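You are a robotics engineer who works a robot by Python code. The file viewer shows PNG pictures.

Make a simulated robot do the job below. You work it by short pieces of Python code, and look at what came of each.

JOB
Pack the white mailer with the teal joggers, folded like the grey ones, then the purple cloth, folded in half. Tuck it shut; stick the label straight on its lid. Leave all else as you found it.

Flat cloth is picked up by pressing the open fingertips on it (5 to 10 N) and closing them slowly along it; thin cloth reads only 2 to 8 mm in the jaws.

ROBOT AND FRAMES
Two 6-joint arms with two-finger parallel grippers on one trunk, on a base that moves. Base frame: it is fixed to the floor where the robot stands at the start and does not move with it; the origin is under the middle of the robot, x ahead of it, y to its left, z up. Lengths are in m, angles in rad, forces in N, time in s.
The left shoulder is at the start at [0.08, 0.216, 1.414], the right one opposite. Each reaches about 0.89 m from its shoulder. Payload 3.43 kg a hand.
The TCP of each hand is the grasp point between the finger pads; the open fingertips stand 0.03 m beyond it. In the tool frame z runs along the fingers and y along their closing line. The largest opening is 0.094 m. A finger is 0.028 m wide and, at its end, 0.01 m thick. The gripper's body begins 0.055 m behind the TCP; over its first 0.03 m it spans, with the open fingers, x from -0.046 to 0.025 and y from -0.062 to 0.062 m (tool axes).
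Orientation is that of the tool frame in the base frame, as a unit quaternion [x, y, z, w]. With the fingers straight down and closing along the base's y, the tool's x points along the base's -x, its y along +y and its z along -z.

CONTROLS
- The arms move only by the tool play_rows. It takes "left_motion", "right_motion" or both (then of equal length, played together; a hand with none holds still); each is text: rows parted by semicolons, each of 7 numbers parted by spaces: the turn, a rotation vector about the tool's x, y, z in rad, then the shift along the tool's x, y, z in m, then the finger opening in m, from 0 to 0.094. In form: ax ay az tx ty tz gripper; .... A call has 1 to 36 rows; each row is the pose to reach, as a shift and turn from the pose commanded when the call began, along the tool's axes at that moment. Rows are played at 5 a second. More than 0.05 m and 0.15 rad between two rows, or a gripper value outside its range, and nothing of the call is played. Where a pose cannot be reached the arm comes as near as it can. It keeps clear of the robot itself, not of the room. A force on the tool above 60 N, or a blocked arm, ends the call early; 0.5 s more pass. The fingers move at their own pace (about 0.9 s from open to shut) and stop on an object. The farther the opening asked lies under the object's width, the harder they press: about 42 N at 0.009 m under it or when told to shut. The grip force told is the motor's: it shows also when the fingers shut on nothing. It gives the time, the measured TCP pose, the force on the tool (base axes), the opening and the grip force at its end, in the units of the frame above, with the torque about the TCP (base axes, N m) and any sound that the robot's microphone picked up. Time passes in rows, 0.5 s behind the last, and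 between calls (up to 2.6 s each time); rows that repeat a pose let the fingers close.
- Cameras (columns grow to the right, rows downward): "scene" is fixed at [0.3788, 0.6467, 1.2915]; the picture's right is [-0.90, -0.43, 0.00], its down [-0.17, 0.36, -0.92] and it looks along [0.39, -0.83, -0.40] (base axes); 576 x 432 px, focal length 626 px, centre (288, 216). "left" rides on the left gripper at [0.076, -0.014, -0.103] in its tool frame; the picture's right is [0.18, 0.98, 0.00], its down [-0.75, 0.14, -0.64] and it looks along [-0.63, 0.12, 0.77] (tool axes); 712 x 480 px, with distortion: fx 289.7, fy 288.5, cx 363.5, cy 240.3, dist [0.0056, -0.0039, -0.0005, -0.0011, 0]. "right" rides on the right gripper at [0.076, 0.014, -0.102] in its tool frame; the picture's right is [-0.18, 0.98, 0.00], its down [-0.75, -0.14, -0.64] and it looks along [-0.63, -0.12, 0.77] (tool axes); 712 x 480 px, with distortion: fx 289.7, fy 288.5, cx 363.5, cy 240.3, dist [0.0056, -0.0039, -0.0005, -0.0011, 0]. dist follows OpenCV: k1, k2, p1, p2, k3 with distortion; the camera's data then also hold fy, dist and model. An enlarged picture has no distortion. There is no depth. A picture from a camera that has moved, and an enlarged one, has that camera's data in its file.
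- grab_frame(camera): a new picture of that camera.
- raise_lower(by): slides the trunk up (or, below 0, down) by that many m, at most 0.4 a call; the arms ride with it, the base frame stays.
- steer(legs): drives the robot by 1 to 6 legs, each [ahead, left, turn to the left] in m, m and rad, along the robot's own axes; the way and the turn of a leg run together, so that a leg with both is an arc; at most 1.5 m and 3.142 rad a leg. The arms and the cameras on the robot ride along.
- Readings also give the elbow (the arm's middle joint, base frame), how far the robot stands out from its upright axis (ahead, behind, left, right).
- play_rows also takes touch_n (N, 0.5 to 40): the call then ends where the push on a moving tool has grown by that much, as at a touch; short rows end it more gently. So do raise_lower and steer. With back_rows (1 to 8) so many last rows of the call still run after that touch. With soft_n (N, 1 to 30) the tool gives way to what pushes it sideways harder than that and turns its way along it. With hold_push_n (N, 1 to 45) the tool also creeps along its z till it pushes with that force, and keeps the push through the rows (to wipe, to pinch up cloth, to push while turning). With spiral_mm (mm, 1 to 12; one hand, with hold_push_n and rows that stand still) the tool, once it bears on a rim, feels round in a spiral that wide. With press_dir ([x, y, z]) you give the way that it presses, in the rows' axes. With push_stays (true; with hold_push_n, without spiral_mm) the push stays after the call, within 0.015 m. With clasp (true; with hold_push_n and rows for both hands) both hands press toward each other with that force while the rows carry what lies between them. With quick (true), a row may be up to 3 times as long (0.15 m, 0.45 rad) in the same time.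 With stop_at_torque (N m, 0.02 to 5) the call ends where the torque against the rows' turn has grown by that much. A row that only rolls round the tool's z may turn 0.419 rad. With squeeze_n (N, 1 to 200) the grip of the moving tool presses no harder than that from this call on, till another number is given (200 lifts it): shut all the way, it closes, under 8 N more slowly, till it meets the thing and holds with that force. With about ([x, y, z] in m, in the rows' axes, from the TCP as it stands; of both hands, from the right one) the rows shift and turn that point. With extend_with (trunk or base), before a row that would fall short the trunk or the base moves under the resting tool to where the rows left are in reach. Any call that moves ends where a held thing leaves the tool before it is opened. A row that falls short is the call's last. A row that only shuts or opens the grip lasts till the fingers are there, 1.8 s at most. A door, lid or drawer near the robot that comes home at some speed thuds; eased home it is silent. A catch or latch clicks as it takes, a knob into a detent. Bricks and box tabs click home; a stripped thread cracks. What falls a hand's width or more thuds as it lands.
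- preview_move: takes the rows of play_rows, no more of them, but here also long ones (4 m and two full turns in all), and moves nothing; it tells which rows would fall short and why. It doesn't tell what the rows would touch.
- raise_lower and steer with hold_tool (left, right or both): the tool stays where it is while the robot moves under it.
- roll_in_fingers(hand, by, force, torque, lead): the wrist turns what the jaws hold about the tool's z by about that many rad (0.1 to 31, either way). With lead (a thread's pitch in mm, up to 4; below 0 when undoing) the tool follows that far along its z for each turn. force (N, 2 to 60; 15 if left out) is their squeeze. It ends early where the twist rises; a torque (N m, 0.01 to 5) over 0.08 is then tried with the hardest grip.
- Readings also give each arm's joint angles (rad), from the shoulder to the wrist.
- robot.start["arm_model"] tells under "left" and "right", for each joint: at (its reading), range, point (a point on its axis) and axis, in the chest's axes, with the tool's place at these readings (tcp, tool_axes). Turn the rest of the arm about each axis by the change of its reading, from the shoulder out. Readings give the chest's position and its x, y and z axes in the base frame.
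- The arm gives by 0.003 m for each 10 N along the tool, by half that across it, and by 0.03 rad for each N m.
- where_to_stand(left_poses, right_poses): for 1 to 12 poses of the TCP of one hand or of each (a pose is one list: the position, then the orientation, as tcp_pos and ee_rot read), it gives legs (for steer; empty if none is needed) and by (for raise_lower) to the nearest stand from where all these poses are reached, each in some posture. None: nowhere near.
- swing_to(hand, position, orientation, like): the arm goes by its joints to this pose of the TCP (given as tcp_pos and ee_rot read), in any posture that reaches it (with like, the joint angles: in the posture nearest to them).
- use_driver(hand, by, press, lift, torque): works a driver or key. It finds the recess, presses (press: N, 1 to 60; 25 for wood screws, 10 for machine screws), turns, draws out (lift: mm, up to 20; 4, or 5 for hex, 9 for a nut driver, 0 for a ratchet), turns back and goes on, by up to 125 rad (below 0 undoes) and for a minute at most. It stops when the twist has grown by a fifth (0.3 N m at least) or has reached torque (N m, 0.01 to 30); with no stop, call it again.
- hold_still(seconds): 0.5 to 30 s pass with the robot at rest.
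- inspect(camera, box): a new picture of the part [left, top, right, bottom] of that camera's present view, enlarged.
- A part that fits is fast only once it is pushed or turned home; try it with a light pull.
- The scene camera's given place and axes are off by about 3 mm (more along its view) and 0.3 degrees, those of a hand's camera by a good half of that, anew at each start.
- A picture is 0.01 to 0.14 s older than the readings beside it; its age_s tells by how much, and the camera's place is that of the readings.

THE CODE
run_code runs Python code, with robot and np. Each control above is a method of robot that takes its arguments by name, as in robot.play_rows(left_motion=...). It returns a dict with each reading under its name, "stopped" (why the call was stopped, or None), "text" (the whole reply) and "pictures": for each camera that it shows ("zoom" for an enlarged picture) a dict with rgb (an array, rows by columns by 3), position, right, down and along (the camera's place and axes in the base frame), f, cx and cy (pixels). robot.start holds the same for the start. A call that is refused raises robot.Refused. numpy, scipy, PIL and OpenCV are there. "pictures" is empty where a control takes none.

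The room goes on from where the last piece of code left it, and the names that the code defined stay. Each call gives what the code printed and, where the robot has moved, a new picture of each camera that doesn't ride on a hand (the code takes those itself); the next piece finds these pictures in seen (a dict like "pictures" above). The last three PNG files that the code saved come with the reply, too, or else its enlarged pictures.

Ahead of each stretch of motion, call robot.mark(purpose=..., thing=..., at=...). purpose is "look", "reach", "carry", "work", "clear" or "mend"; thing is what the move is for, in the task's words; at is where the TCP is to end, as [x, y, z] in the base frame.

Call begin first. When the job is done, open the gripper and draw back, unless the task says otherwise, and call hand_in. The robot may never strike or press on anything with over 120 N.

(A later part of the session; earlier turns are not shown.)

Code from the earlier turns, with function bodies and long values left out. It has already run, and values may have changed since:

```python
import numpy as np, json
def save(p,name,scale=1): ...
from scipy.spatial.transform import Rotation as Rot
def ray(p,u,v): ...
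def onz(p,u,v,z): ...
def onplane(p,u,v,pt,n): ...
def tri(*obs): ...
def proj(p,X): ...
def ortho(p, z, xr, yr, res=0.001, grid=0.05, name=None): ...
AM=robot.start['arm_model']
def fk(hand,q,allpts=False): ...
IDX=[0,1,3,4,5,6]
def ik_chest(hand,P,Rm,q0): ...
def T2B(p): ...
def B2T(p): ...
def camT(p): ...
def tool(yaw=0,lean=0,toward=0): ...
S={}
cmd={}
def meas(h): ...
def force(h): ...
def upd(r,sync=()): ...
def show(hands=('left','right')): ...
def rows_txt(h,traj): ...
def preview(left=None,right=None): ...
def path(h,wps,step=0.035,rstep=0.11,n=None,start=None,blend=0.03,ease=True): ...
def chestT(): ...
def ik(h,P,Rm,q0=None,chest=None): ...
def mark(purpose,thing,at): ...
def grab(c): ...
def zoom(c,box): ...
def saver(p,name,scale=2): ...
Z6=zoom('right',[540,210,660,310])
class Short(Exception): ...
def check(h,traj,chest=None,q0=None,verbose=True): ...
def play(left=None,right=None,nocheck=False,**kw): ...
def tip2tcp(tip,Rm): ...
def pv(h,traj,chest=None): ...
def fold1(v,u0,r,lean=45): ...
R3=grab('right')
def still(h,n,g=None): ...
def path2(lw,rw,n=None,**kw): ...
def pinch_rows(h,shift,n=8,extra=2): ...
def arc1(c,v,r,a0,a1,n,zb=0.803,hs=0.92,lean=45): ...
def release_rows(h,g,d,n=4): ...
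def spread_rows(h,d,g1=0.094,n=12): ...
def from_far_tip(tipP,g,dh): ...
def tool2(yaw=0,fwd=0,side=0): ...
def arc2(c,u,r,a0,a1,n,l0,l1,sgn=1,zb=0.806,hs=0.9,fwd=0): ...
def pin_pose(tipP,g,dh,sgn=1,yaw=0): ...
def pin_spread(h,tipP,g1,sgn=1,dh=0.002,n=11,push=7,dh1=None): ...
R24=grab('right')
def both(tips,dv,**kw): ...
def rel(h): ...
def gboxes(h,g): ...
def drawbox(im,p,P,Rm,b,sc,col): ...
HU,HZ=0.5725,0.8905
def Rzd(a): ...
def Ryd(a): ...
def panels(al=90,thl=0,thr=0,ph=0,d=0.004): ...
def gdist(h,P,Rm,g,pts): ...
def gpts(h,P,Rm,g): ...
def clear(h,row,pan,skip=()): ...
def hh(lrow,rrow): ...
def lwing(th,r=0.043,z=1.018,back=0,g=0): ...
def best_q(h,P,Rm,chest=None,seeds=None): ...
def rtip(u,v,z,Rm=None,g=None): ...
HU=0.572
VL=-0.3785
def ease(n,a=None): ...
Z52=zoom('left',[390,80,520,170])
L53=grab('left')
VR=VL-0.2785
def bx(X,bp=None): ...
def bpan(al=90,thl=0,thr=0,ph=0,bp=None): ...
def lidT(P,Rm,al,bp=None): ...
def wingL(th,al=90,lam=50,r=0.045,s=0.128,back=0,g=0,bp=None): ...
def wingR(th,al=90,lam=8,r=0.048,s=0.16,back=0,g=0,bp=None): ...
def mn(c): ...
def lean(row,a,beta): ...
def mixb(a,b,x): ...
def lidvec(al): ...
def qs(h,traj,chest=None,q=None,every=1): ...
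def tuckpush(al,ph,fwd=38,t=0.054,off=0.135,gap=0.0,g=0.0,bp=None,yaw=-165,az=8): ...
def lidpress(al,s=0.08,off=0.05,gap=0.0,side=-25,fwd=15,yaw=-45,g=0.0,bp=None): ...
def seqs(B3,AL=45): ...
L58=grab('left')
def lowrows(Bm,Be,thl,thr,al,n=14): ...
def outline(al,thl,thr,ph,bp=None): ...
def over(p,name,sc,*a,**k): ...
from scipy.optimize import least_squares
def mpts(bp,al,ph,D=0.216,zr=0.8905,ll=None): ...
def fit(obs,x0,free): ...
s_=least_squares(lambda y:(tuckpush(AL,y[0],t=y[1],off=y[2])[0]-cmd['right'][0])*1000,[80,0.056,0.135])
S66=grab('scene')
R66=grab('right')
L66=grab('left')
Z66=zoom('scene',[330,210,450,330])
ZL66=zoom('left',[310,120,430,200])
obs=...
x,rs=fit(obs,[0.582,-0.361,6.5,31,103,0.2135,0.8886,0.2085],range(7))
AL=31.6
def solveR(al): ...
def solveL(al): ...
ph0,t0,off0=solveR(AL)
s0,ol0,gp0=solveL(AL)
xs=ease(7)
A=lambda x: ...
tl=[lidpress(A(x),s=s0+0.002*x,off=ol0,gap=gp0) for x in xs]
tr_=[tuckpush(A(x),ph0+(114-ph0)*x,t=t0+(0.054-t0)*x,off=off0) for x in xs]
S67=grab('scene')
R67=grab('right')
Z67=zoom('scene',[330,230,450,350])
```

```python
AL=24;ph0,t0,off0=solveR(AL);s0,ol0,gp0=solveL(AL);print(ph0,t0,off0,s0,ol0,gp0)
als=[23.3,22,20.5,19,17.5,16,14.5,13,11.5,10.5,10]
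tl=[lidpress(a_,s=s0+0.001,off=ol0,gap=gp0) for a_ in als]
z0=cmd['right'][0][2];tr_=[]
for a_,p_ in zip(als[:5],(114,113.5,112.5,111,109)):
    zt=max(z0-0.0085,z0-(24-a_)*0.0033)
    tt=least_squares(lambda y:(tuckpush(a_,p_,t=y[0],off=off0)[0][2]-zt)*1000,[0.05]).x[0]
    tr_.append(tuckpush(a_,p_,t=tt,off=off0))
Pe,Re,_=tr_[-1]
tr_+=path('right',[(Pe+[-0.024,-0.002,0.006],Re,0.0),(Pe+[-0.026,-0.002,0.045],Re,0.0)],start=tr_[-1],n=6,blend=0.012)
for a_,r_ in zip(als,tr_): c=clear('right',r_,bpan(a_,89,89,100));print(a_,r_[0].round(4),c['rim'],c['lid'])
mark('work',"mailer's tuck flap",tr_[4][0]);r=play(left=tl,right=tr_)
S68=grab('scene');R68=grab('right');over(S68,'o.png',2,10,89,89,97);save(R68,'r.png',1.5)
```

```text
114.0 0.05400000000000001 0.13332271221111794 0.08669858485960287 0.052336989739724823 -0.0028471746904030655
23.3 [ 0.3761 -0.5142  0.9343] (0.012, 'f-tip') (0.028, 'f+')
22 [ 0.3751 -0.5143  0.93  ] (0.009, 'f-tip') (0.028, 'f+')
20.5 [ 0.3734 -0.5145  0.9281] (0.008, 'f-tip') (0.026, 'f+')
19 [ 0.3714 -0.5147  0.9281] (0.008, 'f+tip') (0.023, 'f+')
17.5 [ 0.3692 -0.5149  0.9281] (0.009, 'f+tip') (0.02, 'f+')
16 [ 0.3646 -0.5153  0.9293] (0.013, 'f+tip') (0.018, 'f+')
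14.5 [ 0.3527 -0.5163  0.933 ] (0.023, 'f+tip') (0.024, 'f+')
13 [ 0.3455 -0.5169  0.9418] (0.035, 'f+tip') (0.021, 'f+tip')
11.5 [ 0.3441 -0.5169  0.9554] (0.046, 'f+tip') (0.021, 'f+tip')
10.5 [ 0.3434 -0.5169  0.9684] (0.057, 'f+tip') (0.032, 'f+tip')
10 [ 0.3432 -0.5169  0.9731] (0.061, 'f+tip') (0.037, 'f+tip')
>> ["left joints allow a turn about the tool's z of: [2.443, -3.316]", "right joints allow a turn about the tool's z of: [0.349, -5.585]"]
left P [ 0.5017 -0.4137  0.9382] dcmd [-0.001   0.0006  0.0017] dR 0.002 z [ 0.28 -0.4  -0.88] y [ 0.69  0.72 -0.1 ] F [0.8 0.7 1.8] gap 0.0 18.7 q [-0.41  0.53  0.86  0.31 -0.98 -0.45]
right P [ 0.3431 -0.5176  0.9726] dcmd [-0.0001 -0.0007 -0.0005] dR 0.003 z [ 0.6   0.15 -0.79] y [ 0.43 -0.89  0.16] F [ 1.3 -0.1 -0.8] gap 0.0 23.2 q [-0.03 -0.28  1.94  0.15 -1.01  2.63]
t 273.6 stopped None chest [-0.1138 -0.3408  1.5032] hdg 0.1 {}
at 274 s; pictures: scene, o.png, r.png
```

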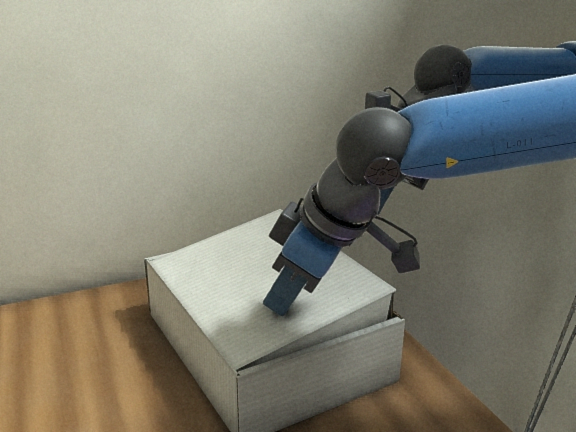

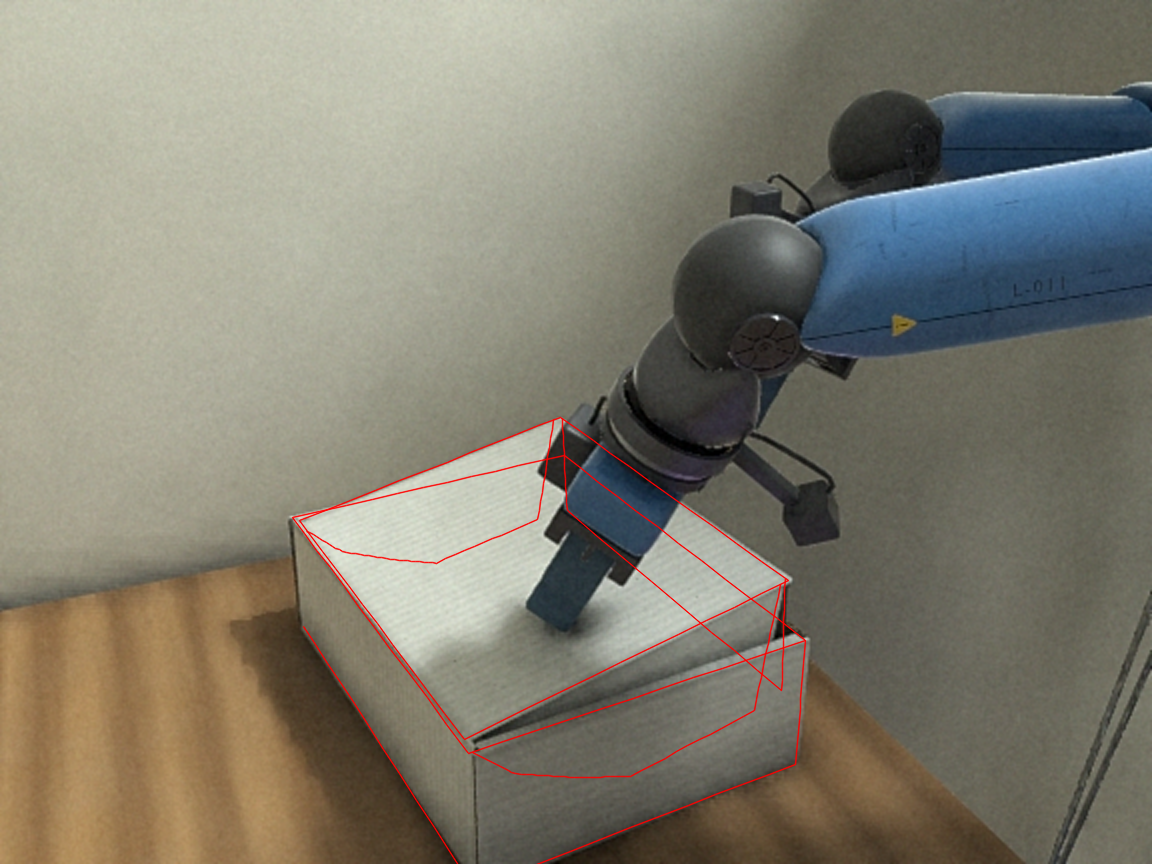

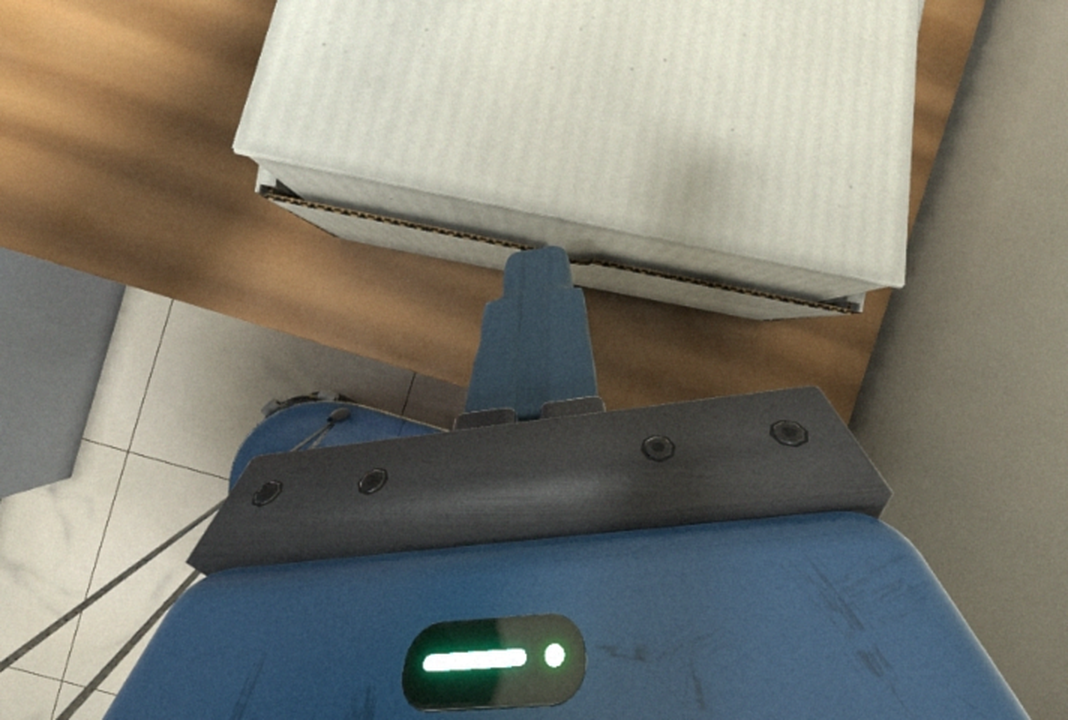

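```python
BP=[0.581,-0.358,6.4]
Re=cmd['right'][1]
cs=np.array([[x_,y_,0.03] for x_ in(-0.013,0.013) for y_ in(-0.008,0.008)])@Re.T;low=cs[np.argmin(cs[:,2])]
def rpress(al,s=0.188,gap=0.0):
    e,n=lidvec(al);return (bx(np.array([HU,VL-0.139,HZ])+s*e-n*(0.001+gap))-low,Re,0.0)
t1=path('right',[(rpress(10,gap=0.016)[0]+[-0.008,0,0],Re,0.0),rpress(10,gap=0.001),rpress(8)],n=6,blend=0.006)
t2=[rpress(8-8.8*x) for x in ease(7)];tr_=t1+t2+[t2[-1]]*2
print([clear('right',r_,bpan(10,89,89,97))['lid'][0] for r_ in t1])
Pl,Rl=cmd['left']
tl=[(Pl,Rl,0.0)]*6+path('left',[(Pl+[0,0.035,0.04],Rl,0.0)],n=7);tl+=[tl[-1]]*2
mark('work',"mailer's lid",tr_[-1][0]);r=play(left=tl,right=tr_)
S69=grab('scene');R69=grab('right');L69=grab('left');save(S69,'s.png',2);save(R69,'r.png',1.5);Z69=zoom('scene',[300,260,440,365]);save(Z69,'z.png',1.5)
```

```text
[0.033, 0.022, 0.013, 0.013, 0.0, -0.004]
>> ['left_mean force: [-0.68, -0.57, -0.58]', 'right_mean force: [0.78, 0.96, 3.74]', "left joints allow a turn about the tool's z of: [2.443, -3.316]", "right joints allow a turn about the tool's z of: [0.349, -5.585]"]
left P [ 0.5022 -0.379   0.9771] dcmd [-0.0005  0.0003  0.0006] dR 0.003 z [ 0.28 -0.4  -0.88] y [ 0.69  0.72 -0.11] F [-0.5  0.9 -1. ] gap 0.0 18.2 q [-0.35  0.46  1.11  0.31 -1.16 -0.46]
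right P [ 0.4039 -0.523   0.9211] dcmd [-0.0001  0.     -0.0004] dR 0.003 z [ 0.6   0.15 -0.79] y [ 0.43 -0.89  0.16] F [1.5 0.1 3.6] gap 0.0 22.8 q [-0.   -0.1   1.61  0.19 -0.87  2.57]
t 276.8 stopped None chest [-0.1137 -0.3409  1.5032] hdg 0.2 {}
at 277 s; pictures: scene, s.png, r.png, z.png
```

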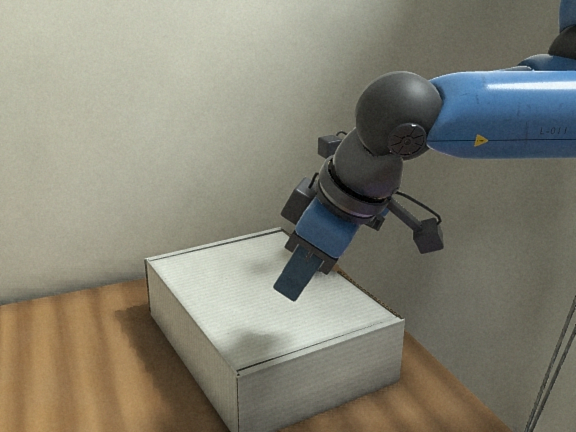

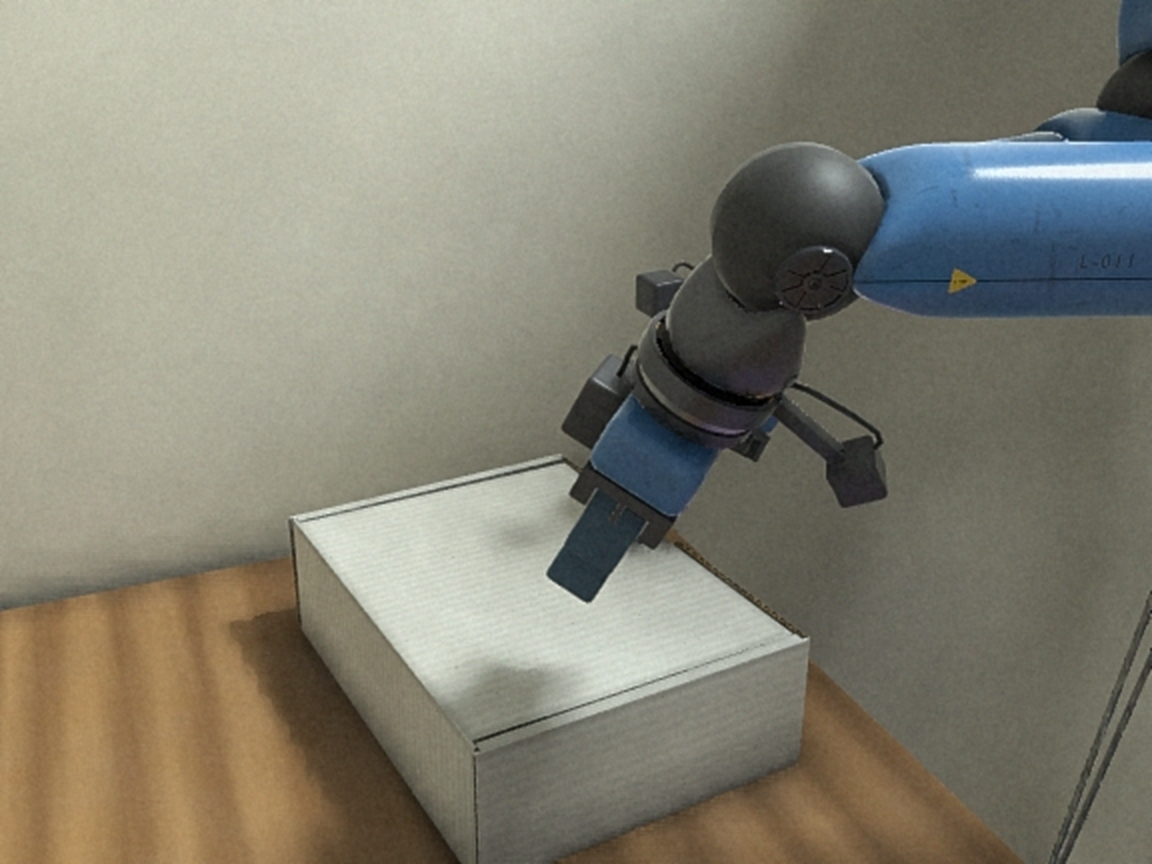

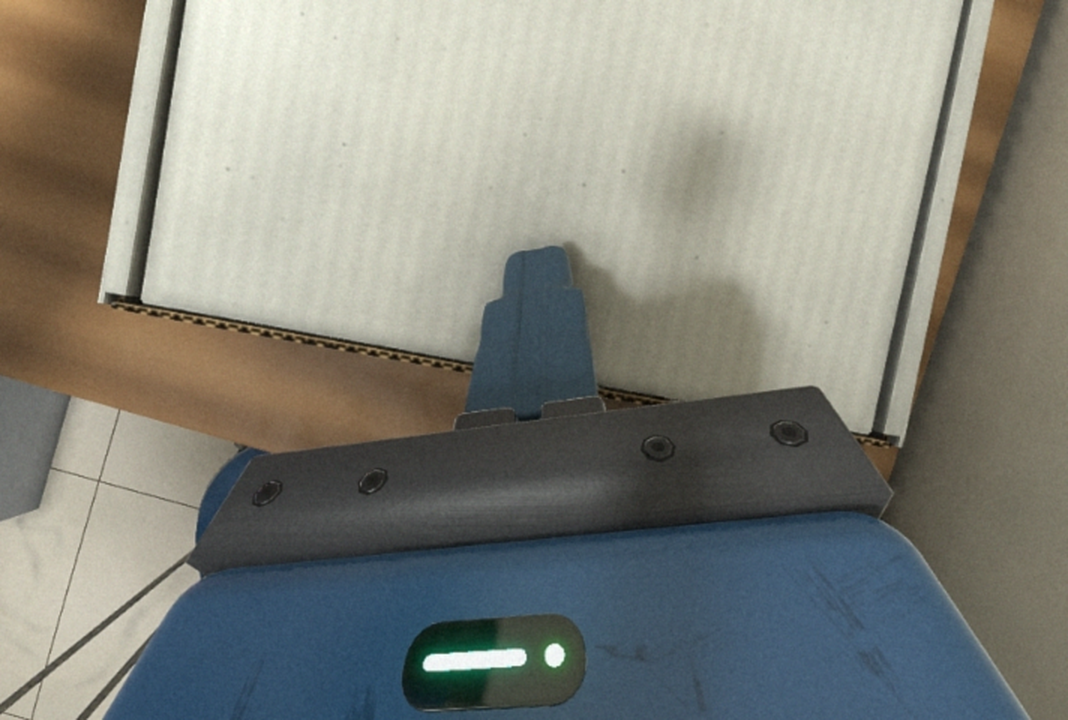

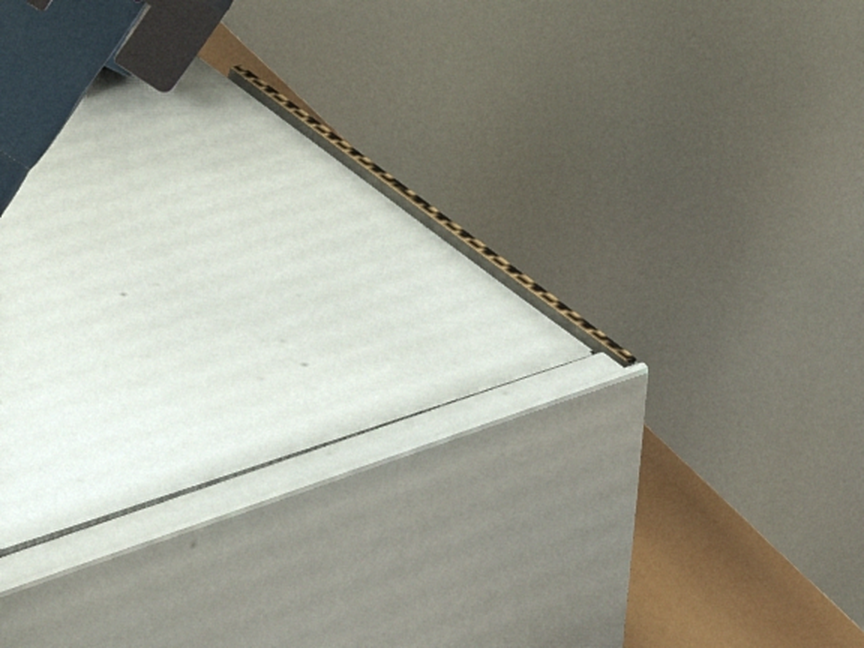

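```python
o52=dict(FR=(306,538),NR=(703,478),NL=(887,570),FL=(494,610))
o53=dict(FR=(772,228),NR=(857,203),NL=(917,221),FL=(819,241))
o58=dict(FR=(684,291),NR=(752,269),NL=(798,286),FL=(721,304))
for k in o52:
    ob=[(Z52,*(np.array(o52[k])/1.5)),(L53,*(np.array(o53[k])/1.5)),(L58,*(np.array(o58[k])/1.5))]
    if k=='NL': ob.append((Z6,955/2,352/2))
    if k=='NR': ob.append((R3,183/2,622/2))
    print(k,tri(*ob))
for k,uv in dict(bNR=(572,128),bFR=(222,233),bNL=(857,302)).items(): print(k,onz(Z52,uv[0]/1.5,uv[1]/1.5,0.8).round(4))
for nm in('R24','L36','R5','R1','L1','L64','L65','L69','R69'):
    p=globals()[nm];print(nm,np.round(p['position'],3),proj(p,np.array([[0.74,-0.01,0.86]])).round(0))
save(R24,'a.png',1.5);save(L69,'l.png',1.5)
```

```text
FR (array([ 0.8448, -0.0363,  0.8689]), [0.0006, 0.0007, 0.0002])
NR (array([ 0.724 , -0.0457,  0.8703]), [0.0011, 0.0012, 0.0014, 0.0018])
NL (array([0.7232, 0.0301, 0.8712]), [0.0014, 0.0006, 0.0006, 0.0006])
FL (array([0.8143, 0.0047, 0.8816]), [0.0025, 0.0012, 0.0024])
bNR [ 0.7508 -0.0739  0.8   ]
bFR [ 0.8569 -0.0717  0.8   ]
bNL [0.7498 0.0417 0.8   ]
R24 [ 0.315 -0.339  1.084] [[637. 298.]]
L36 [ 0.403 -0.055  1.138] [[614.  -4.]]
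R5 [ 0.304 -0.135  0.937] [[181. 167.]]
R1 [ 0.424 -0.24   1.122] [[581. 253.]]
L1 [0.447 0.187 1.175] [[188. 222.]]
L64 [ 0.249 -0.338  0.898] [[509. 103.]]
L65 [ 0.446 -0.333  1.04 ] [[1728.   43.]]
L69 [ 0.413 -0.305  1.033] [[1318.  154.]]
R69 [ 0.4   -0.518  1.049] [[-360. -650.]]
at 277 s; pictures: a.png, l.png
```

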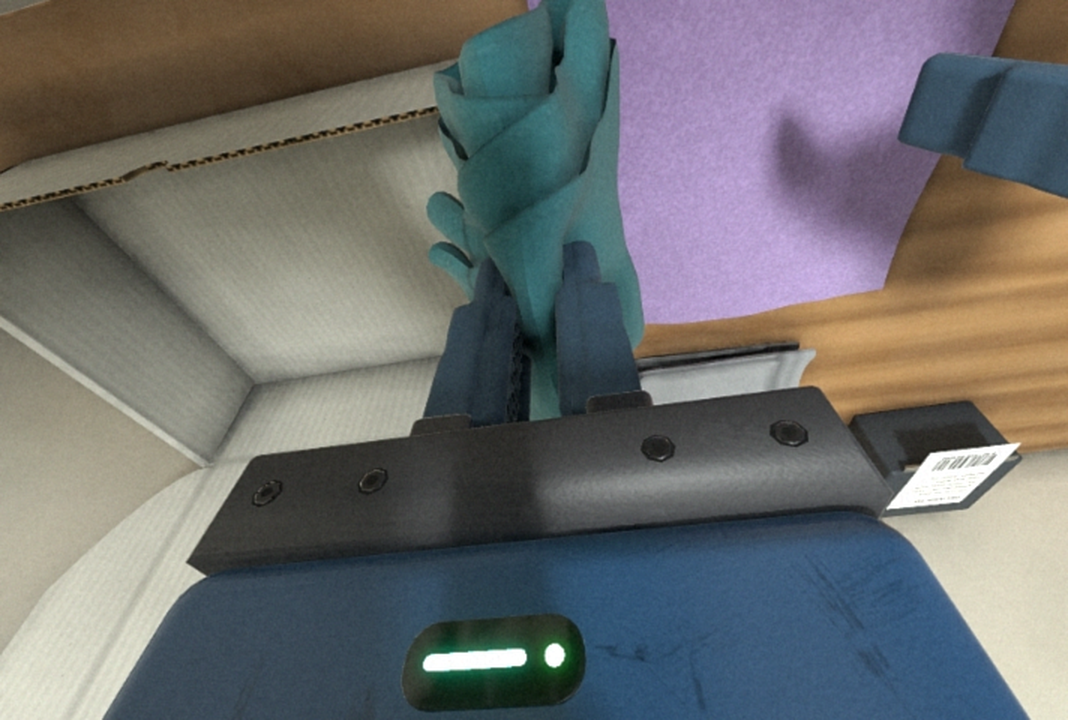

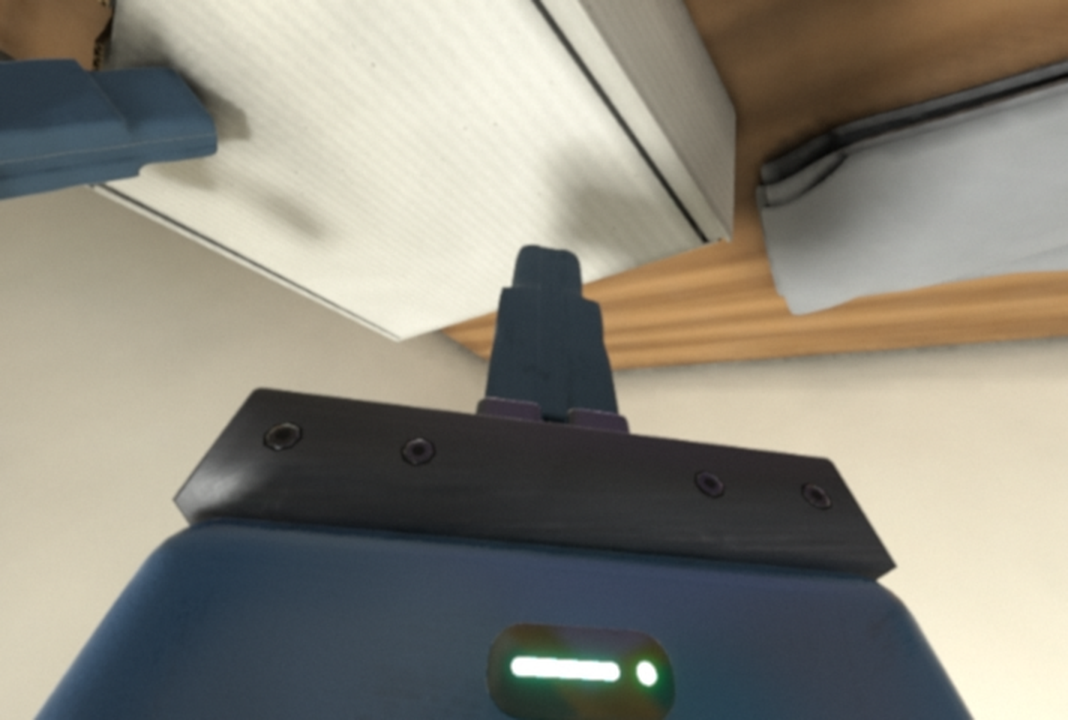

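```python
obs=[(S69,2,dict(BL=(476,753),BR=(289,518),FL=(809,639),FR=(561,455),FLb=(801,762),BRb=(301,627))),(R69,1.5,dict(FL=(98,303),FR=(900,447))),(L69,1.5,dict(BL=(732,240),BR=(399,341),BLb=(736,112)))]
x,rs=fit(obs,[0.582,-0.358,6.5,0,90,0.2145,0.889,0.2085],[0,1,2,5,6]);print(x.round(4),rs);BP=list(x[:3])
CEN=bx([0.574-0.1075,(VL+VR)/2,0.889]);print('lid centre',CEN)
Rpk=tool2(-90,90,0);Ppk=tip2tcp((0.740,-0.008,0.871),Rpk)
def place(tipz=0.905,p=10,du=-0.04,dv=0.0,yaw=None):
    b=BP[2] if yaw is None else yaw;Rm=Rzd(b)@tool2(-90,90-p,0);tip=CEN+Rzd(b)@np.array([du,dv,0]);tip[2]=tipz
    return (tip2tcp(tip,Rm),Rm,0.0)
lp=path('left',[(Ppk+[-0.12,-0.04,0.05],tool2(-90,70,0),0.02),(Ppk+[-0.05,0,0],Rpk,0.02),(Ppk,Rpk,0.02)])
lc=path('left',[(Ppk+[-0.10,0,0.02],Rpk,0),(np.array([0.50,-0.2,0.99]),tool2(-90,68,0),0),place(0.96,15),place()],start=(Ppk,Rpk,0))
for ch in((-0.1137,-0.341,1.20,0),(-0.1137,-0.341,1.26,0),(-0.05,-0.341,1.30,0),(-0.16,-0.341,1.15,0)):
    print(ch);w,q=check('left',lp,chest=ch);print('  q pick',np.round(np.array(q)[IDX],2));w,q=check('left',lc,chest=ch,q0=q);print('  q place',np.round(np.array(q)[IDX],2));print('   ',pv('left',lp+lc,ch)[:260])
    s=''
    for fw,sd in((20,0),(30,0),(40,0),(50,0),(30,20),(20,30)):
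        Rr=tool2(-150,fw,sd);e,q=best_q('right',tip2tcp((0.52,-0.505,0.90),Rr),Rr,ch,[S['right_joint angles']]);s+=' (%d,%d):%s'%(fw,sd,'%.2f'%(q[5]+2.007) if e<0.002 else ' -- ')
    print('  right',s)
```

```text
[ 0.5803 -0.3573  6.8576  0.     90.      0.2153  0.8887  0.2085] [-0.7  0.5  1.   0.1 -1.  -0.1 -0.9 -0.  -2.7 -0.1  0.3 -0.2  0.1  1.8
 -0.2  3.5  0.7  0.3  0.1  0.5  0.8 -0.8]
lid centre [ 0.4922 -0.5081  0.889 ]
(-0.1137, -0.341, 1.2, 0)
left n 20 err 0.0077 margins [1.53 1.46 0.66 1.43 0.06 0.  ] maxdq 0.61 elbow [ 0.11 -0.21  0.87] [ 0.21 -0.08  0.95]
  q pick [ 0.21  0.59  0.98  1.43 -0.21 -3.  ]
left n 23 err 0.0039 margins [0.85 1.32 0.38 1.43 0.68 0.  ] maxdq 0.31 elbow [ 0.06 -0.28  0.85] [ 0.18 -0.08  0.91]
  q place [-1.02  0.4   1.49 -1.25 -1.23 -0.42]
    left hand would fall short: row 16, 17, 18, 34, 35, 36 (row 16: joint 6 at its end (1 is at the shoulder); short by 0.009 m and 0.0 rad; no clear posture reaches the last pose from here; it does with the base -0.1 m ahead and 0.0 to the left; it does with the 
  right  (20,0): --  (30,0):0.13 (40,0):0.31 (50,0):0.54 (30,20):0.17 (20,30):0.07
(-0.1137, -0.341, 1.26, 0)
left n 20 err 0.0301 margins [1.53 1.41 0.74 1.44 0.2  0.  ] maxdq 0.68 elbow [ 0.09 -0.2   0.92] [ 0.19 -0.08  0.98]
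  q pick [ 0.2   0.58  0.88  1.42 -0.18 -3.  ]
left n 23 err 0.0261 margins [0.85 1.24 0.47 1.43 0.76 0.  ] maxdq 0.58 elbow [ 0.04 -0.27  0.9 ] [ 0.18 -0.08  0.97]
  q place [-1.02  0.38  1.33 -1.32 -1.18 -0.23]
    left hand would fall short: row 15, 16, 17, 18, 19, 34, 35, 36 (row 15: joint 6 at its end (1 is at the shoulder); short by 0.021 m and 0.07 rad; no clear posture reaches the last pose from here; it does with the base -0.1 m ahead and 0.0 to the left; it does 
  right  (20,0):0.13 (30,0):0.29 (40,0):0.49 (50,0):0.72 (30,20):0.32 (20,30):0.20
(-0.05, -0.341, 1.3, 0)
left n 20 err 0.0299 margins [1.48 1.21 0.58 1.44 0.2  0.  ] maxdq 0.69 elbow [ 0.09 -0.19  0.94] [ 0.2  -0.09  0.98]
  q pick [ 0.23  0.39  1.08  1.42 -0.21 -3.  ]
left n 23 err 0.0271 margins [0.73 1.03 0.36 1.43 0.68 0.  ] maxdq 0.51 elbow [ 0.02 -0.25  0.94] [ 0.19 -0.09  0.97]
  q place [-1.14  0.29  1.34 -1.37 -1.27 -0.12]
    left hand would fall short: row 15, 16, 17, 18, 19, 20, 33, 34, 35, 36 (row 15: joint 6 at its end (1 is at the shoulder); short by 0.028 m and 0.087 rad; no clear posture reaches the last pose from here; it does with the base -0.071 m ahead and -0.071 to the 
  right  (20,0):0.15 (30,0):0.34 (40,0):0.56 (50,0):0.82 (30,20):0.36 (20,30):0.20
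(-0.16, -0.341, 1.15, 0)
left n 20 err 0.0055 margins [1.56 1.27 0.78 1.43 0.07 0.  ] maxdq 0.52 elbow [ 0.12 -0.22  0.85] [ 0.21 -0.07  0.95]
  q pick [ 0.2   0.76  0.81  1.43 -0.19 -3.  ]
left n 23 err 0.0006 margins [0.93 1.44 0.47 1.43 0.69 0.  ] maxdq 0.43 elbow [ 0.04 -0.31  0.82] [ 0.18 -0.07  0.9 ]
  q place [-0.94  0.51  1.48 -1.18 -1.19 -0.54]
    left hand would fall short: row 17 (row 17: joint 6 at its end (1 is at the shoulder); short by 0.011 m and 0.0 rad; another posture of the arm reaches the last pose; with extend_with the robot looks for a place from which the rows are in reach)
  right  (20,0): --  (30,0):0.09 (40,0):0.26 (50,0):0.46 (30,20):0.14 (20,30):0.06
at 277 s; pictures: scene
```

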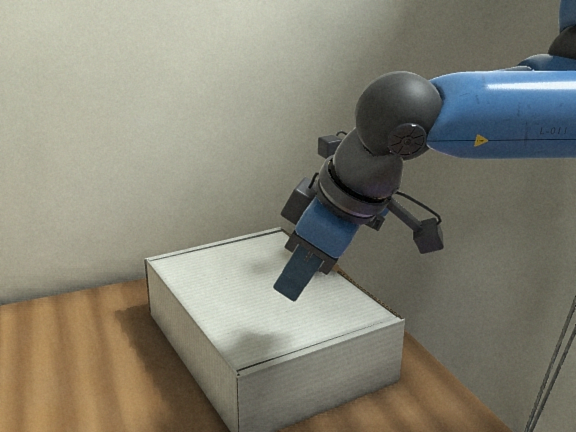

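```python
def place(tipz=0.905,p=10,du=-0.04,dv=0.0,az=0,yaw=None):
    b=BP[2] if yaw is None else yaw;Rm=Rzd(b)@Ryd(p)@Rzd(az)@tool2(90,90,0);tip=CEN+Rzd(b)@np.array([du,dv,0]);tip[2]=tipz
    return (tip2tcp(tip,Rm),Rm,0.0)
for az in(0,-12,-20):
  Rpk=Rzd(az)@tool2(90,90,0);Ppk=tip2tcp((0.740,-0.008,0.871),Rpk)
  lp=path('left',[(np.array([0.53,-0.17,0.97]),tool2(30,45,0),0.02),(Ppk+[-0.12,0.0,0.03],Rzd(az)@tool2(85,72,0),0.02),(Ppk+[-0.05,0,0],Rpk,0.02),(Ppk,Rpk,0.02)])
  lc=path('left',[(Ppk+[-0.10,0,0.02],Rpk,0),(np.array([0.50,-0.2,0.99]),Rzd(az)@tool2(90,68,0),0),place(0.96,15,az=az),place(az=az),place(az=az,du=-0.07)],start=(Ppk,Rpk,0))
  for ch in((-0.1137,-0.341,1.26,0),(-0.1137,-0.341,1.30,0),(-0.15,-0.341,1.24,0)):
    print(az,ch);w,q=check('left',lp,chest=ch);w,q2=check('left',lc,chest=ch,q0=q);print('  q pick',np.round(np.array(q)[IDX],2),'place',np.round(np.array(q2)[IDX],2));print('   ',pv('left',lp+lc,ch)[:150])
```

```text
0 (-0.1137, -0.341, 1.26, 0)
left n 27 err 0.0000 margins [1.53 1.4  0.51 0.32 0.2  1.98] maxdq 0.87 elbow [ 0.09 -0.2   0.92] [ 0.22 -0.07  1.01]
left n 24 err 0.0000 margins [0.79 1.24 0.47 0.45 0.76 0.1 ] maxdq 0.58 elbow [ 0.04 -0.27  0.9 ] [ 0.2  -0.07  0.99]
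  q pick [ 0.21  0.7   0.54  2.54 -0.39 -1.01] place [-1.07  0.34  1.39 -1.33 -1.23  2.91]
    left hand would fall short: row 34, 35, 36 (row 34: the arm would meet the robot's body; short by 0.009 m and 0.017 rad; no clear posture reaches the 
0 (-0.1137, -0.341, 1.3, 0)
left n 27 err 0.0126 margins [1.53 1.35 0.18 0.12 0.3  1.77] maxdq 0.88 elbow [ 0.08 -0.2   0.95] [ 0.25 -0.06  1.08]
left n 24 err 0.2454 margins [1.29 1.31 0.   0.   0.8  1.61] maxdq 0.18 elbow [ 0.19 -0.28  1.05] [ 0.26 -0.05  1.09]
  q pick [ 0.21  0.81  0.22  2.74 -0.54 -1.23] place [-0.57  0.71  0.03  2.86 -1.04 -1.39]
    left hand would fall short: row 19, 20, 34, 35, 36 (row 19: the arm is stretched; short by 0.018 m and 0.0 rad; no clear posture reaches the last pose
0 (-0.15, -0.341, 1.24, 0)
left n 27 err 0.0084 margins [1.55 1.25 0.18 0.16 0.22 1.83] maxdq 1.0 elbow [ 0.09 -0.21  0.91] [ 0.23 -0.06  1.05]
left n 24 err 0.2500 margins [1.31 1.21 0.   0.   0.91 1.61] maxdq 0.14 elbow [ 0.18 -0.29  1.02] [ 0.24 -0.05  1.06]
  q pick [ 0.2   0.91  0.22  2.7  -0.46 -1.17] place [-0.55  0.82  0.03  2.86 -0.98 -1.39]
    left hand would fall short: row 19, 36 (row 19: the arm is stretched; short by 0.01 m and 0.0 rad; no clear posture reaches the last pose from here; i
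-12 (-0.1137, -0.341, 1.26, 0)
left n 27 err 0.0044 margins [1.51 1.29 0.18 0.59 0.2  2.18] maxdq 0.4 elbow [ 0.1  -0.2   0.92] [ 0.25 -0.04  1.06]
left n 24 err 0.0000 margins [0.85 1.23 0.41 0.72 0.95 0.2 ] maxdq 0.38 elbow [ 0.03 -0.24  0.9 ] [ 0.23 -0.04  1.02]
  q pick [ 0.29  0.87  0.22  2.27 -0.67 -0.82] place [-1.02  0.22  1.56 -1.22 -1.    2.81]
    left hand would fall short: row 19, 35, 36 (row 19: the arm is stretched; short by 0.005 m and 0.0 rad; no clear posture reaches the last pose from he
-12 (-0.1137, -0.341, 1.3, 0)
left n 27 err 0.0235 margins [1.51 1.33 0.18 0.56 0.3  2.12] maxdq 0.49 elbow [ 0.09 -0.2   0.96] [ 0.25 -0.04  1.08]
left n 24 err 0.2203 margins [1.29 1.28 0.   0.   0.79 1.64] maxdq 0.29 elbow [ 0.19 -0.27  1.05] [ 0.25 -0.02  1.1 ]
  q pick [ 0.28  0.83  0.22  2.3  -0.64 -0.87] place [-0.58  0.7   0.03  2.86 -1.08 -1.36]
    left hand would fall short: row 19, 20, 35, 36 (row 19: the arm is stretched; short by 0.036 m and 0.0 rad; no clear posture reaches the last pose fro
-12 (-0.15, -0.341, 1.24, 0)
left n 27 err 0.0199 margins [1.54 1.24 0.18 0.63 0.22 2.23] maxdq 0.5 elbow [ 0.1  -0.21  0.92] [ 0.23 -0.04  1.05]
left n 24 err 0.0113 margins [0.91 1.24 0.18 0.63 0.96 0.27] maxdq 0.41 elbow [ 0.01 -0.25  0.89] [ 0.23 -0.04  1.05]
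  q pick [ 0.27  0.93  0.22  2.23 -0.58 -0.77] place [-0.95  0.28  1.54 -1.16 -0.95  2.73]
    left hand would fall short: row 19, 20 (row 19: the arm is stretched; short by 0.027 m and 0.0 rad; another posture of the arm reaches the last pose; 
-20 (-0.1137, -0.341, 1.26, 0)
left n 26 err 0.0164 margins [1.46 1.28 0.18 0.79 0.2  2.33] maxdq 0.38 elbow [ 0.11 -0.2   0.93] [ 0.25 -0.02  1.06]
left n 24 err 0.0086 margins [0.9  1.22 0.18 0.8  0.97 0.28] maxdq 0.43 elbow [ 0.02 -0.21  0.9 ] [ 0.25 -0.02  1.06]
  q pick [ 0.33  0.89  0.22  2.06 -0.76 -0.66] place [-0.97  0.15  1.65 -1.12 -0.83  2.72]
    left hand would fall short: row 18, 19 (row 18: the arm is stretched; short by 0.011 m and 0.017 rad; another posture of the arm reaches the last pose
-20 (-0.1137, -0.341, 1.3, 0)
left n 26 err 0.0347 margins [1.46 1.32 0.18 0.76 0.3  2.26] maxdq 0.51 elbow [ 0.09 -0.2   0.96] [ 0.25 -0.02  1.09]
left n 24 err 0.0268 margins [0.9  1.18 0.18 0.76 1.08 0.12] maxdq 0.49 elbow [ 0.01 -0.21  0.94] [ 0.24 -0.02  1.09]
  q pick [ 0.32  0.85  0.22  2.1  -0.72 -0.71] place [-0.97  0.15  1.53 -1.22 -0.78  2.88]
    left hand would fall short: row 18, 19, 20, 36 (row 18: the arm is stretched; short by 0.034 m and 0.052 rad; the last pose is in reach with the trunk
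-20 (-0.15, -0.341, 1.24, 0)
left n 26 err 0.0318 margins [1.49 1.22 0.18 0.82 0.22 2.34] maxdq 0.58 elbow [ 0.1  -0.21  0.92] [ 0.23 -0.02  1.06]
left n 24 err 0.0234 margins [0.97 1.23 0.18 0.82 0.94 0.38] maxdq 0.58 elbow [ 0.   -0.23  0.89] [ 0.23 -0.02  1.05]
  q pick [ 0.31  0.94  0.22  2.03 -0.67 -0.6 ] place [-0.9   0.22  1.62 -1.03 -0.79  2.63]
    left hand would fall short: row 18, 19 (row 18: the arm is stretched; short by 0.029 m and 0.035 rad; another posture of the arm reaches the last pose
at 277 s; pictures: scene
```

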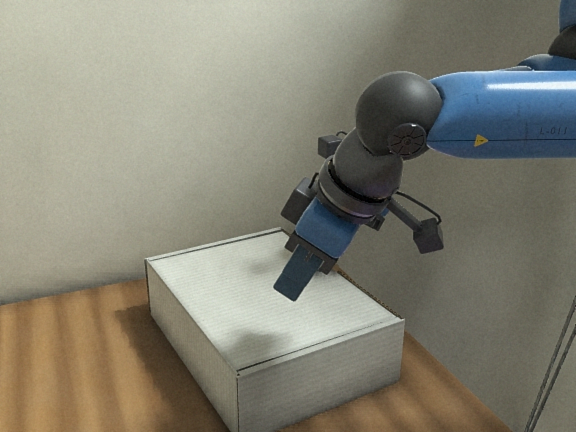

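```python
rgL=np.array(AM['left']['range'])[IDX]
def solve(h,row,ch,seed):
    q=np.zeros(7);q[IDX]=seed
    for _ in range(3): q,e=ik(h,row[0],row[1],q,ch)
    q=np.array(q);cp=np.array(ch[:3]);el=cp+fk(h,q,True)[2][3]
    return e,q[IDX],el
Rpk=tool2(90,90,0);Ppk=tip2tcp((0.740,-0.008,0.871),Rpk)
print('PICK')
for cu in(-0.1137,-0.06,-0.02,0.02):
  for cz in(1.26,1.32,1.38):
    s=''
    for seed in([0.2,0.6,0.9,-0.4,0.5,1.9],[0.2,0.6,0.9,2.5,-0.5,-1.0]):
        e,q,el=solve('left',(Ppk,Rpk),(cu,-0.341,cz,0),seed);s+='  | '+(str(q.round(2))+' el %.2f'%el[2] if e<0.002 else 'no')
    print(cu,cz,s)
print('PLACE')
for cu in(-0.1137,-0.16,-0.20):
  for cz in(1.26,1.32,1.38):
    s=''
    for seed in([-0.9,0.4,1.3,1.8,1.2,-0.4],[-0.9,0.4,1.3,-1.3,-1.2,2.7]):
        e,q,el=solve('left',place(du=-0.06),(cu,-0.341,cz,0),seed);s+='  | '+(str(q.round(2))+' el '+str(el.round(2)) if e<0.002 else 'no')
    print(cu,cz,s)
```

```text
PICK
-0.1137 1.26   | [ 0.21  0.7   0.54 -0.6   0.39  2.13] el 1.01  | [ 0.21  0.7   0.54  2.54 -0.39 -1.01] el 1.01
-0.1137 1.32   | no  | no
-0.1137 1.38   | no  | no
-0.06 1.26   | [ 0.24  0.44  1.   -1.08  0.27  2.63] el 0.95  | [ 0.24  0.44  1.    2.06 -0.27 -0.51] el 0.95
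-0.06 1.32   | [ 0.24  0.56  0.6  -0.54  0.47  2.06] el 1.03  | [ 0.24  0.56  0.6   2.6  -0.47 -1.08] el 1.03
-0.06 1.38   | no  | no
-0.02 1.26   | [ 0.26  0.31  1.2  -1.35  0.26  2.92] el 0.93  | [ 0.26  0.31  1.2   1.79 -0.26 -0.22] el 0.93
-0.02 1.32   | [ 0.26  0.37  0.91 -0.75  0.38  2.28] el 1.00  | [ 0.26  0.37  0.91  2.39 -0.38 -0.86] el 1.00
-0.02 1.38   | no  | no
0.02 1.26   | no  | [ 0.28  0.19  1.37  1.61 -0.28 -0.04] el 0.91
0.02 1.32   | [ 0.28  0.23  1.12 -0.93  0.36  2.47] el 0.98  | [ 0.28  0.23  1.12  2.22 -0.36 -0.68] el 0.98
0.02 1.38   | [ 0.28  0.35  0.73 -0.55  0.56  2.05] el 1.05  | [ 0.28  0.35  0.74  2.59 -0.56 -1.09] el 1.05
PLACE
-0.1137 1.26   | [-1.05  0.35  1.37  1.82  1.21 -0.24] el [ 0.05 -0.26  0.93]  | [-1.05  0.35  1.37 -1.32 -1.21  2.91] el [ 0.05 -0.26  0.93]
-0.1137 1.32   | [-1.05  0.37  1.17  1.74  1.17 -0.03] el [ 0.05 -0.27  0.99]  | no
-0.1137 1.38   | [-1.06  0.43  0.88  1.64  1.15  0.22] el [ 0.06 -0.28  1.07]  | no
-0.16 1.26   | [-0.98  0.43  1.26  1.82  1.13 -0.21] el [ 0.02 -0.28  0.95]  | [-0.97  0.43  1.26 -1.32 -1.13  2.93] el [ 0.02 -0.28  0.95]
-0.16 1.32   | [-0.98  0.45  1.03  1.72  1.09  0.01] el [ 0.03 -0.28  1.01]  | no
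-0.16 1.38   | [-0.98  0.54  0.68  1.58  1.07  0.3 ] el [ 0.04 -0.31  1.09]  | no
-0.2 1.26   | [-0.91  0.51  1.13  1.81  1.06 -0.18] el [ 0.01 -0.29  0.96]  | [-0.91  0.51  1.13 -1.33 -1.06  2.96] el [ 0.01 -0.29  0.96]
-0.2 1.32   | [-0.91  0.54  0.88  1.69  1.02  0.07] el [ 0.01 -0.3   1.03]  | no
-0.2 1.38   | [-0.91  0.75  0.28  1.44  1.02  0.53] el [ 0.05 -0.34  1.14]  | no
at 277 s; pictures: none, as the robot has not moved
```

```python
def pv2(lt,rt,chest):
    cp,cr=chestT();Rn=cr@Rot.from_euler('z',-chest[3],degrees=True).as_matrix()
    f=lambda tr:[(cp+Rn@(np.array(P)-np.array(chest[:3])),Rn@Rm,g) for P,Rm,g in tr]
    return robot.preview_move(left_motion=rows_txt('left',f(lt)),right_motion=rows_txt('right',f(rt)))['text']
def rlab(du=0.035,z=0.8895,fwd=25,side=20,yaw=-150,dv=0.0,g=0.0):
    Rm=Rzd(BP[2])@tool2(yaw,fwd,side)
    cs=np.array([[x_,y_,0.03] for x_ in(-0.013,0.013) for y_ in(-g/2-0.008,g/2+0.008)])@Rm.T
    w=np.exp(-(cs[:,2]-cs[:,2].min())/0.002);ref=(w[:,None]*cs).sum(0)/w.sum();ref[2]=cs[:,2].min()
    c=CEN+Rzd(BP[2])@np.array([du,dv,0]);c[2]=z
    return (c-ref,Rm,g)
def segd(a0,a1,b0,b1):
    t=np.linspace(0,1,30)[:,None];A_=a0+(a1-a0)*t;B_=b0+(b1-b0)*t
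    return np.linalg.norm(A_[:,None]-B_[None],axis=2).min()
for ch,az in(((-0.1137,-0.341,1.40,0),-8),((-0.1137,-0.341,1.40,0),-14),((-0.165,-0.341,1.35,0),0),((-0.15,-0.341,1.36,0),0)):
    lt=[(np.array([0.45,-0.30,1.0]),Rzd(az)@tool2(60,50,0),0),place(0.96,25,az=az),place(az=az),place(az=az,du=-0.07)];rt=[rlab(z=0.95)]*2+[rlab()]*2
    e,q,el=solve('left',lt[2],ch,[-0.9,0.4,1.3,1.8,1.2,-0.4]);e2,q2,el2=solve('right',rt[2],ch,np.array(S['right_joint angles'])[IDX])
    wl=lt[2][0]-0.205*lt[2][1][:,2];wr=rt[2][0]-0.205*rt[2][1][:,2]
    print(ch,az,'%.3f %.3f'%(e,e2),q.round(2),q2.round(2),'arm dist %.3f'%min(segd(el,wl,el2,wr),segd(wl,lt[2][0],el2,wr)),hh(lt[2],rt[2]),clear('right',rt[2],{})['wall'])
    print('   ',pv2(lt,rt,ch)[:200])
for cz in(1.20,1.23):
  for az in(-8,-14):
    Rp=Rzd(az)@tool2(90,90,0);e,q,el=solve('left',(tip2tcp((0.740,-0.008,0.871),Rp),Rp),(-0.1137,-0.341,cz,0),[0.2,0.6,0.9,-0.4,0.5,1.9]);print(cz,az,'%.3f'%e,q.round(2),el.round(2))
```

```text
(-0.1137, -0.341, 1.4, 0) -8 0.000 0.000 [-0.98  0.38  0.88  1.56  0.94  0.28] [ 0.06  0.37  1.38  0.43 -1.4   2.36] arm dist 0.150 0.041 0.131
    left hand would fall short: row 2, 3, 4 (row 2: the arm would meet the other arm; short by 0.012 m and 0.035 rad; no clear posture reaches the last pose from here; it does with the base -0.1 m ahead a
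(-0.1137, -0.341, 1.4, 0) -14 0.000 0.000 [-0.95  0.31  0.99  1.54  0.81  0.26] [ 0.06  0.37  1.38  0.43 -1.4   2.36] arm dist 0.163 0.041 0.131
    left hand would fall short: row 3, 4 (row 3: joint 6 at its end (1 is at the shoulder); short by 0.032 m and 0.157 rad; no clear posture reaches the last pose from here; it does with the base 0.0 m ah
(-0.165, -0.341, 1.35, 0) 0 0.000 0.000 [-0.93  0.54  0.79  1.63  1.03  0.18] [ 0.06  0.55  1.26  0.42 -1.44  2.39] arm dist 0.123 0.038 0.131
    left hand would fall short: row 2, 3, 4 (row 2: the arm would meet the other arm; short by 0.041 m and 0.122 rad; the last pose is in reach with the trunk moved by -0.1 m; with extend_with the robot l
(-0.15, -0.341, 1.36, 0) 0 0.000 0.000 [-0.96  0.51  0.8   1.63  1.05  0.2 ] [ 0.06  0.5   1.31  0.42 -1.45  2.39] arm dist 0.122 0.038 0.131
    left hand would fall short: row 2, 3, 4 (row 2: the arm would meet the other arm; short by 0.041 m and 0.122 rad; no clear posture reaches the last pose from here; it does with the base -0.071 m ahead
1.2 -8 0.000 [ 0.27  0.65  0.84 -1.39  0.42  2.94] [ 0.21 -0.06  0.93]
1.2 -14 0.000 [ 0.31  0.7   0.74 -1.37  0.57  2.9 ] [ 0.22 -0.05  0.95]
1.23 -8 0.000 [ 0.27  0.69  0.67 -1.12  0.46  2.65] [ 0.22 -0.06  0.97]
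1.23 -14 0.000 [ 0.31  0.77  0.52 -1.14  0.62  2.63] [ 0.23 -0.04  1.  ]
at 277 s; pictures: scene
```

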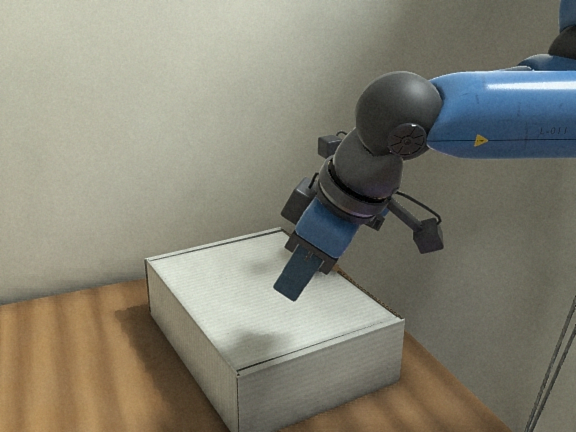

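```python
flip=lambda r_:(r_[0],r_[1]@Rzd(180),r_[2])
def seg_pts(a,b,n=20): return a+(b-a)*np.linspace(0,1,n)[:,None]
for ch,az in(((-0.1137,-0.341,1.40,0),-10),((-0.1137,-0.341,1.40,0),-15),((-0.1137,-0.341,1.23,0),-15),((-0.165,-0.341,1.35,0),0),((-0.15,-0.341,1.35,0),-10)):
    kw=dict(fwd=18,side=42,yaw=-100)
    lt=[place(0.96,25,az=az),place(az=az),place(az=az,du=-0.065,dv=0.008)];rt=[rlab(z=0.95,**kw)]+[rlab(**kw)]*2
    e,q,el=solve('left',lt[1],ch,[-0.9,0.4,1.3,1.8,1.2,-0.4]);e2,q2,el2=solve('right',rt[1],ch,np.array(S['right_joint angles'])[IDX])
    wl=lt[1][0]-0.205*lt[1][1][:,2];wr=rt[1][0]-0.205*rt[1][1][:,2]
    print(ch,az,'%.3f %.3f'%(e,e2),q.round(2),q2.round(2),'arm dist %.3f'%min(segd(el,wl,el2,wr),segd(wl,lt[1][0],el2,wr)),'hands',hh(lt[1],rt[1]),'Lhand-Rforearm %.3f'%min(gdist('left',*lt[1],seg_pts(el2,wr)).values()),clear('right',rt[1],{})['wall'],el2.round(2))
    print('   ',pv2([flip(r_) for r_ in lt],rt,ch)[:200])
```

```text
(-0.1137, -0.341, 1.4, 0) -10 0.000 0.000 [-0.97  0.35  0.92  1.56  0.9   0.27] [ 0.19  0.56  0.99  0.79 -1.53  1.29] arm dist 0.193 hands 0.045 Lhand-Rforearm 0.128 0.059 [ 0.18 -0.6   1.11]
    left hand would fall short: row 3 (row 3: the arm would meet the robot's body; short by 0.013 m and 0.0 rad; no clear posture reaches the last pose from here; it does with the base -0.071 m ahead and 
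(-0.1137, -0.341, 1.4, 0) -15 0.000 0.000 [-0.94  0.3   1.01  1.54  0.78  0.26] [ 0.19  0.56  0.99  0.79 -1.53  1.29] arm dist 0.205 hands 0.045 Lhand-Rforearm 0.130 0.059 [ 0.18 -0.6   1.11]
    every row is in reach
(-0.1137, -0.341, 1.23, 0) -15 0.000 0.000 [-0.94  0.24  1.62  2.04  0.91 -0.48] [ 0.19  0.61  1.43  0.84 -1.88  1.65] arm dist 0.125 hands 0.045 Lhand-Rforearm 0.028 0.059 [ 0.2  -0.6   0.96]
    every row is in reach
(-0.165, -0.341, 1.35, 0) 0 0.000 0.000 [-0.93  0.54  0.79  1.63  1.03  0.18] [ 0.17  0.74  0.81  0.79 -1.53  1.31] arm dist 0.172 hands 0.044 Lhand-Rforearm 0.114 0.059 [ 0.18 -0.6   1.11]
    left hand would fall short: row 1, 2 (row 1: the arm would meet the other arm; short by 0.01 m and 0.07 rad; the last pose is in reach with the trunk moved by -0.1 m; with extend_with the robot looks 
(-0.15, -0.341, 1.35, 0) -10 0.000 0.000 [-0.91  0.37  1.07  1.68  0.84  0.06] [ 0.18  0.68  0.93  0.79 -1.57  1.34] arm dist 0.179 hands 0.045 Lhand-Rforearm 0.115 0.059 [ 0.18 -0.6   1.09]
    every row is in reach
at 277 s; pictures: scene
```

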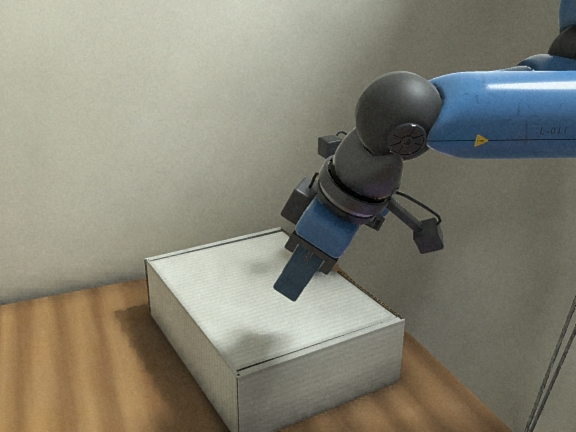

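```python
park=rlab(du=0.01,z=0.975,dv=-0.045,fwd=36,side=22,yaw=-130)
Pe,Re=cmd['right']
t=path('right',[(Pe+[0,0,0.03],Re,0.0),park],step=0.028,blend=0.02)
check('right',t);print(min(clear('right',r_,{})['wall'] for r_ in t),min(hh((*cmd['left'],0.0),r_) for r_ in t))
for cz in(1.36,1.22): e2,q2,el2=solve('right',park,(-0.1137,-0.341,cz,0),np.array(S['right_joint angles'])[IDX]);print(cz,e2,q2.round(2),el2.round(2))
e,q,el=solve('left',cmd['left'],(-0.1137,-0.341,1.22,0),np.array(S['left_joint angles'])[IDX]);print('left held',e,q.round(2),el.round(2))
```

```text
right n 8 err 0.0000 margins [1.65 1.05 0.87 2.27 0.74 0.43] maxdq 0.18 elbow [-0.03 -0.58  1.14] [ 0.09 -0.56  1.16]
0.069 0.099
1.36 3.317701246427252e-14 [ 0.21  0.33  1.79  0.56 -1.62  1.99] [ 0.11 -0.59  1.03]
1.22 2.771505954111332e-12 [ 0.21  0.55  1.94  0.6  -1.94  2.2 ] [ 0.18 -0.6   0.93]
left held 8.126678660550447e-09 [-0.35  0.68  1.66  0.3  -1.9  -0.23] [ 0.21 -0.21  0.96]
at 277 s; pictures: none, as the robot has not moved
```

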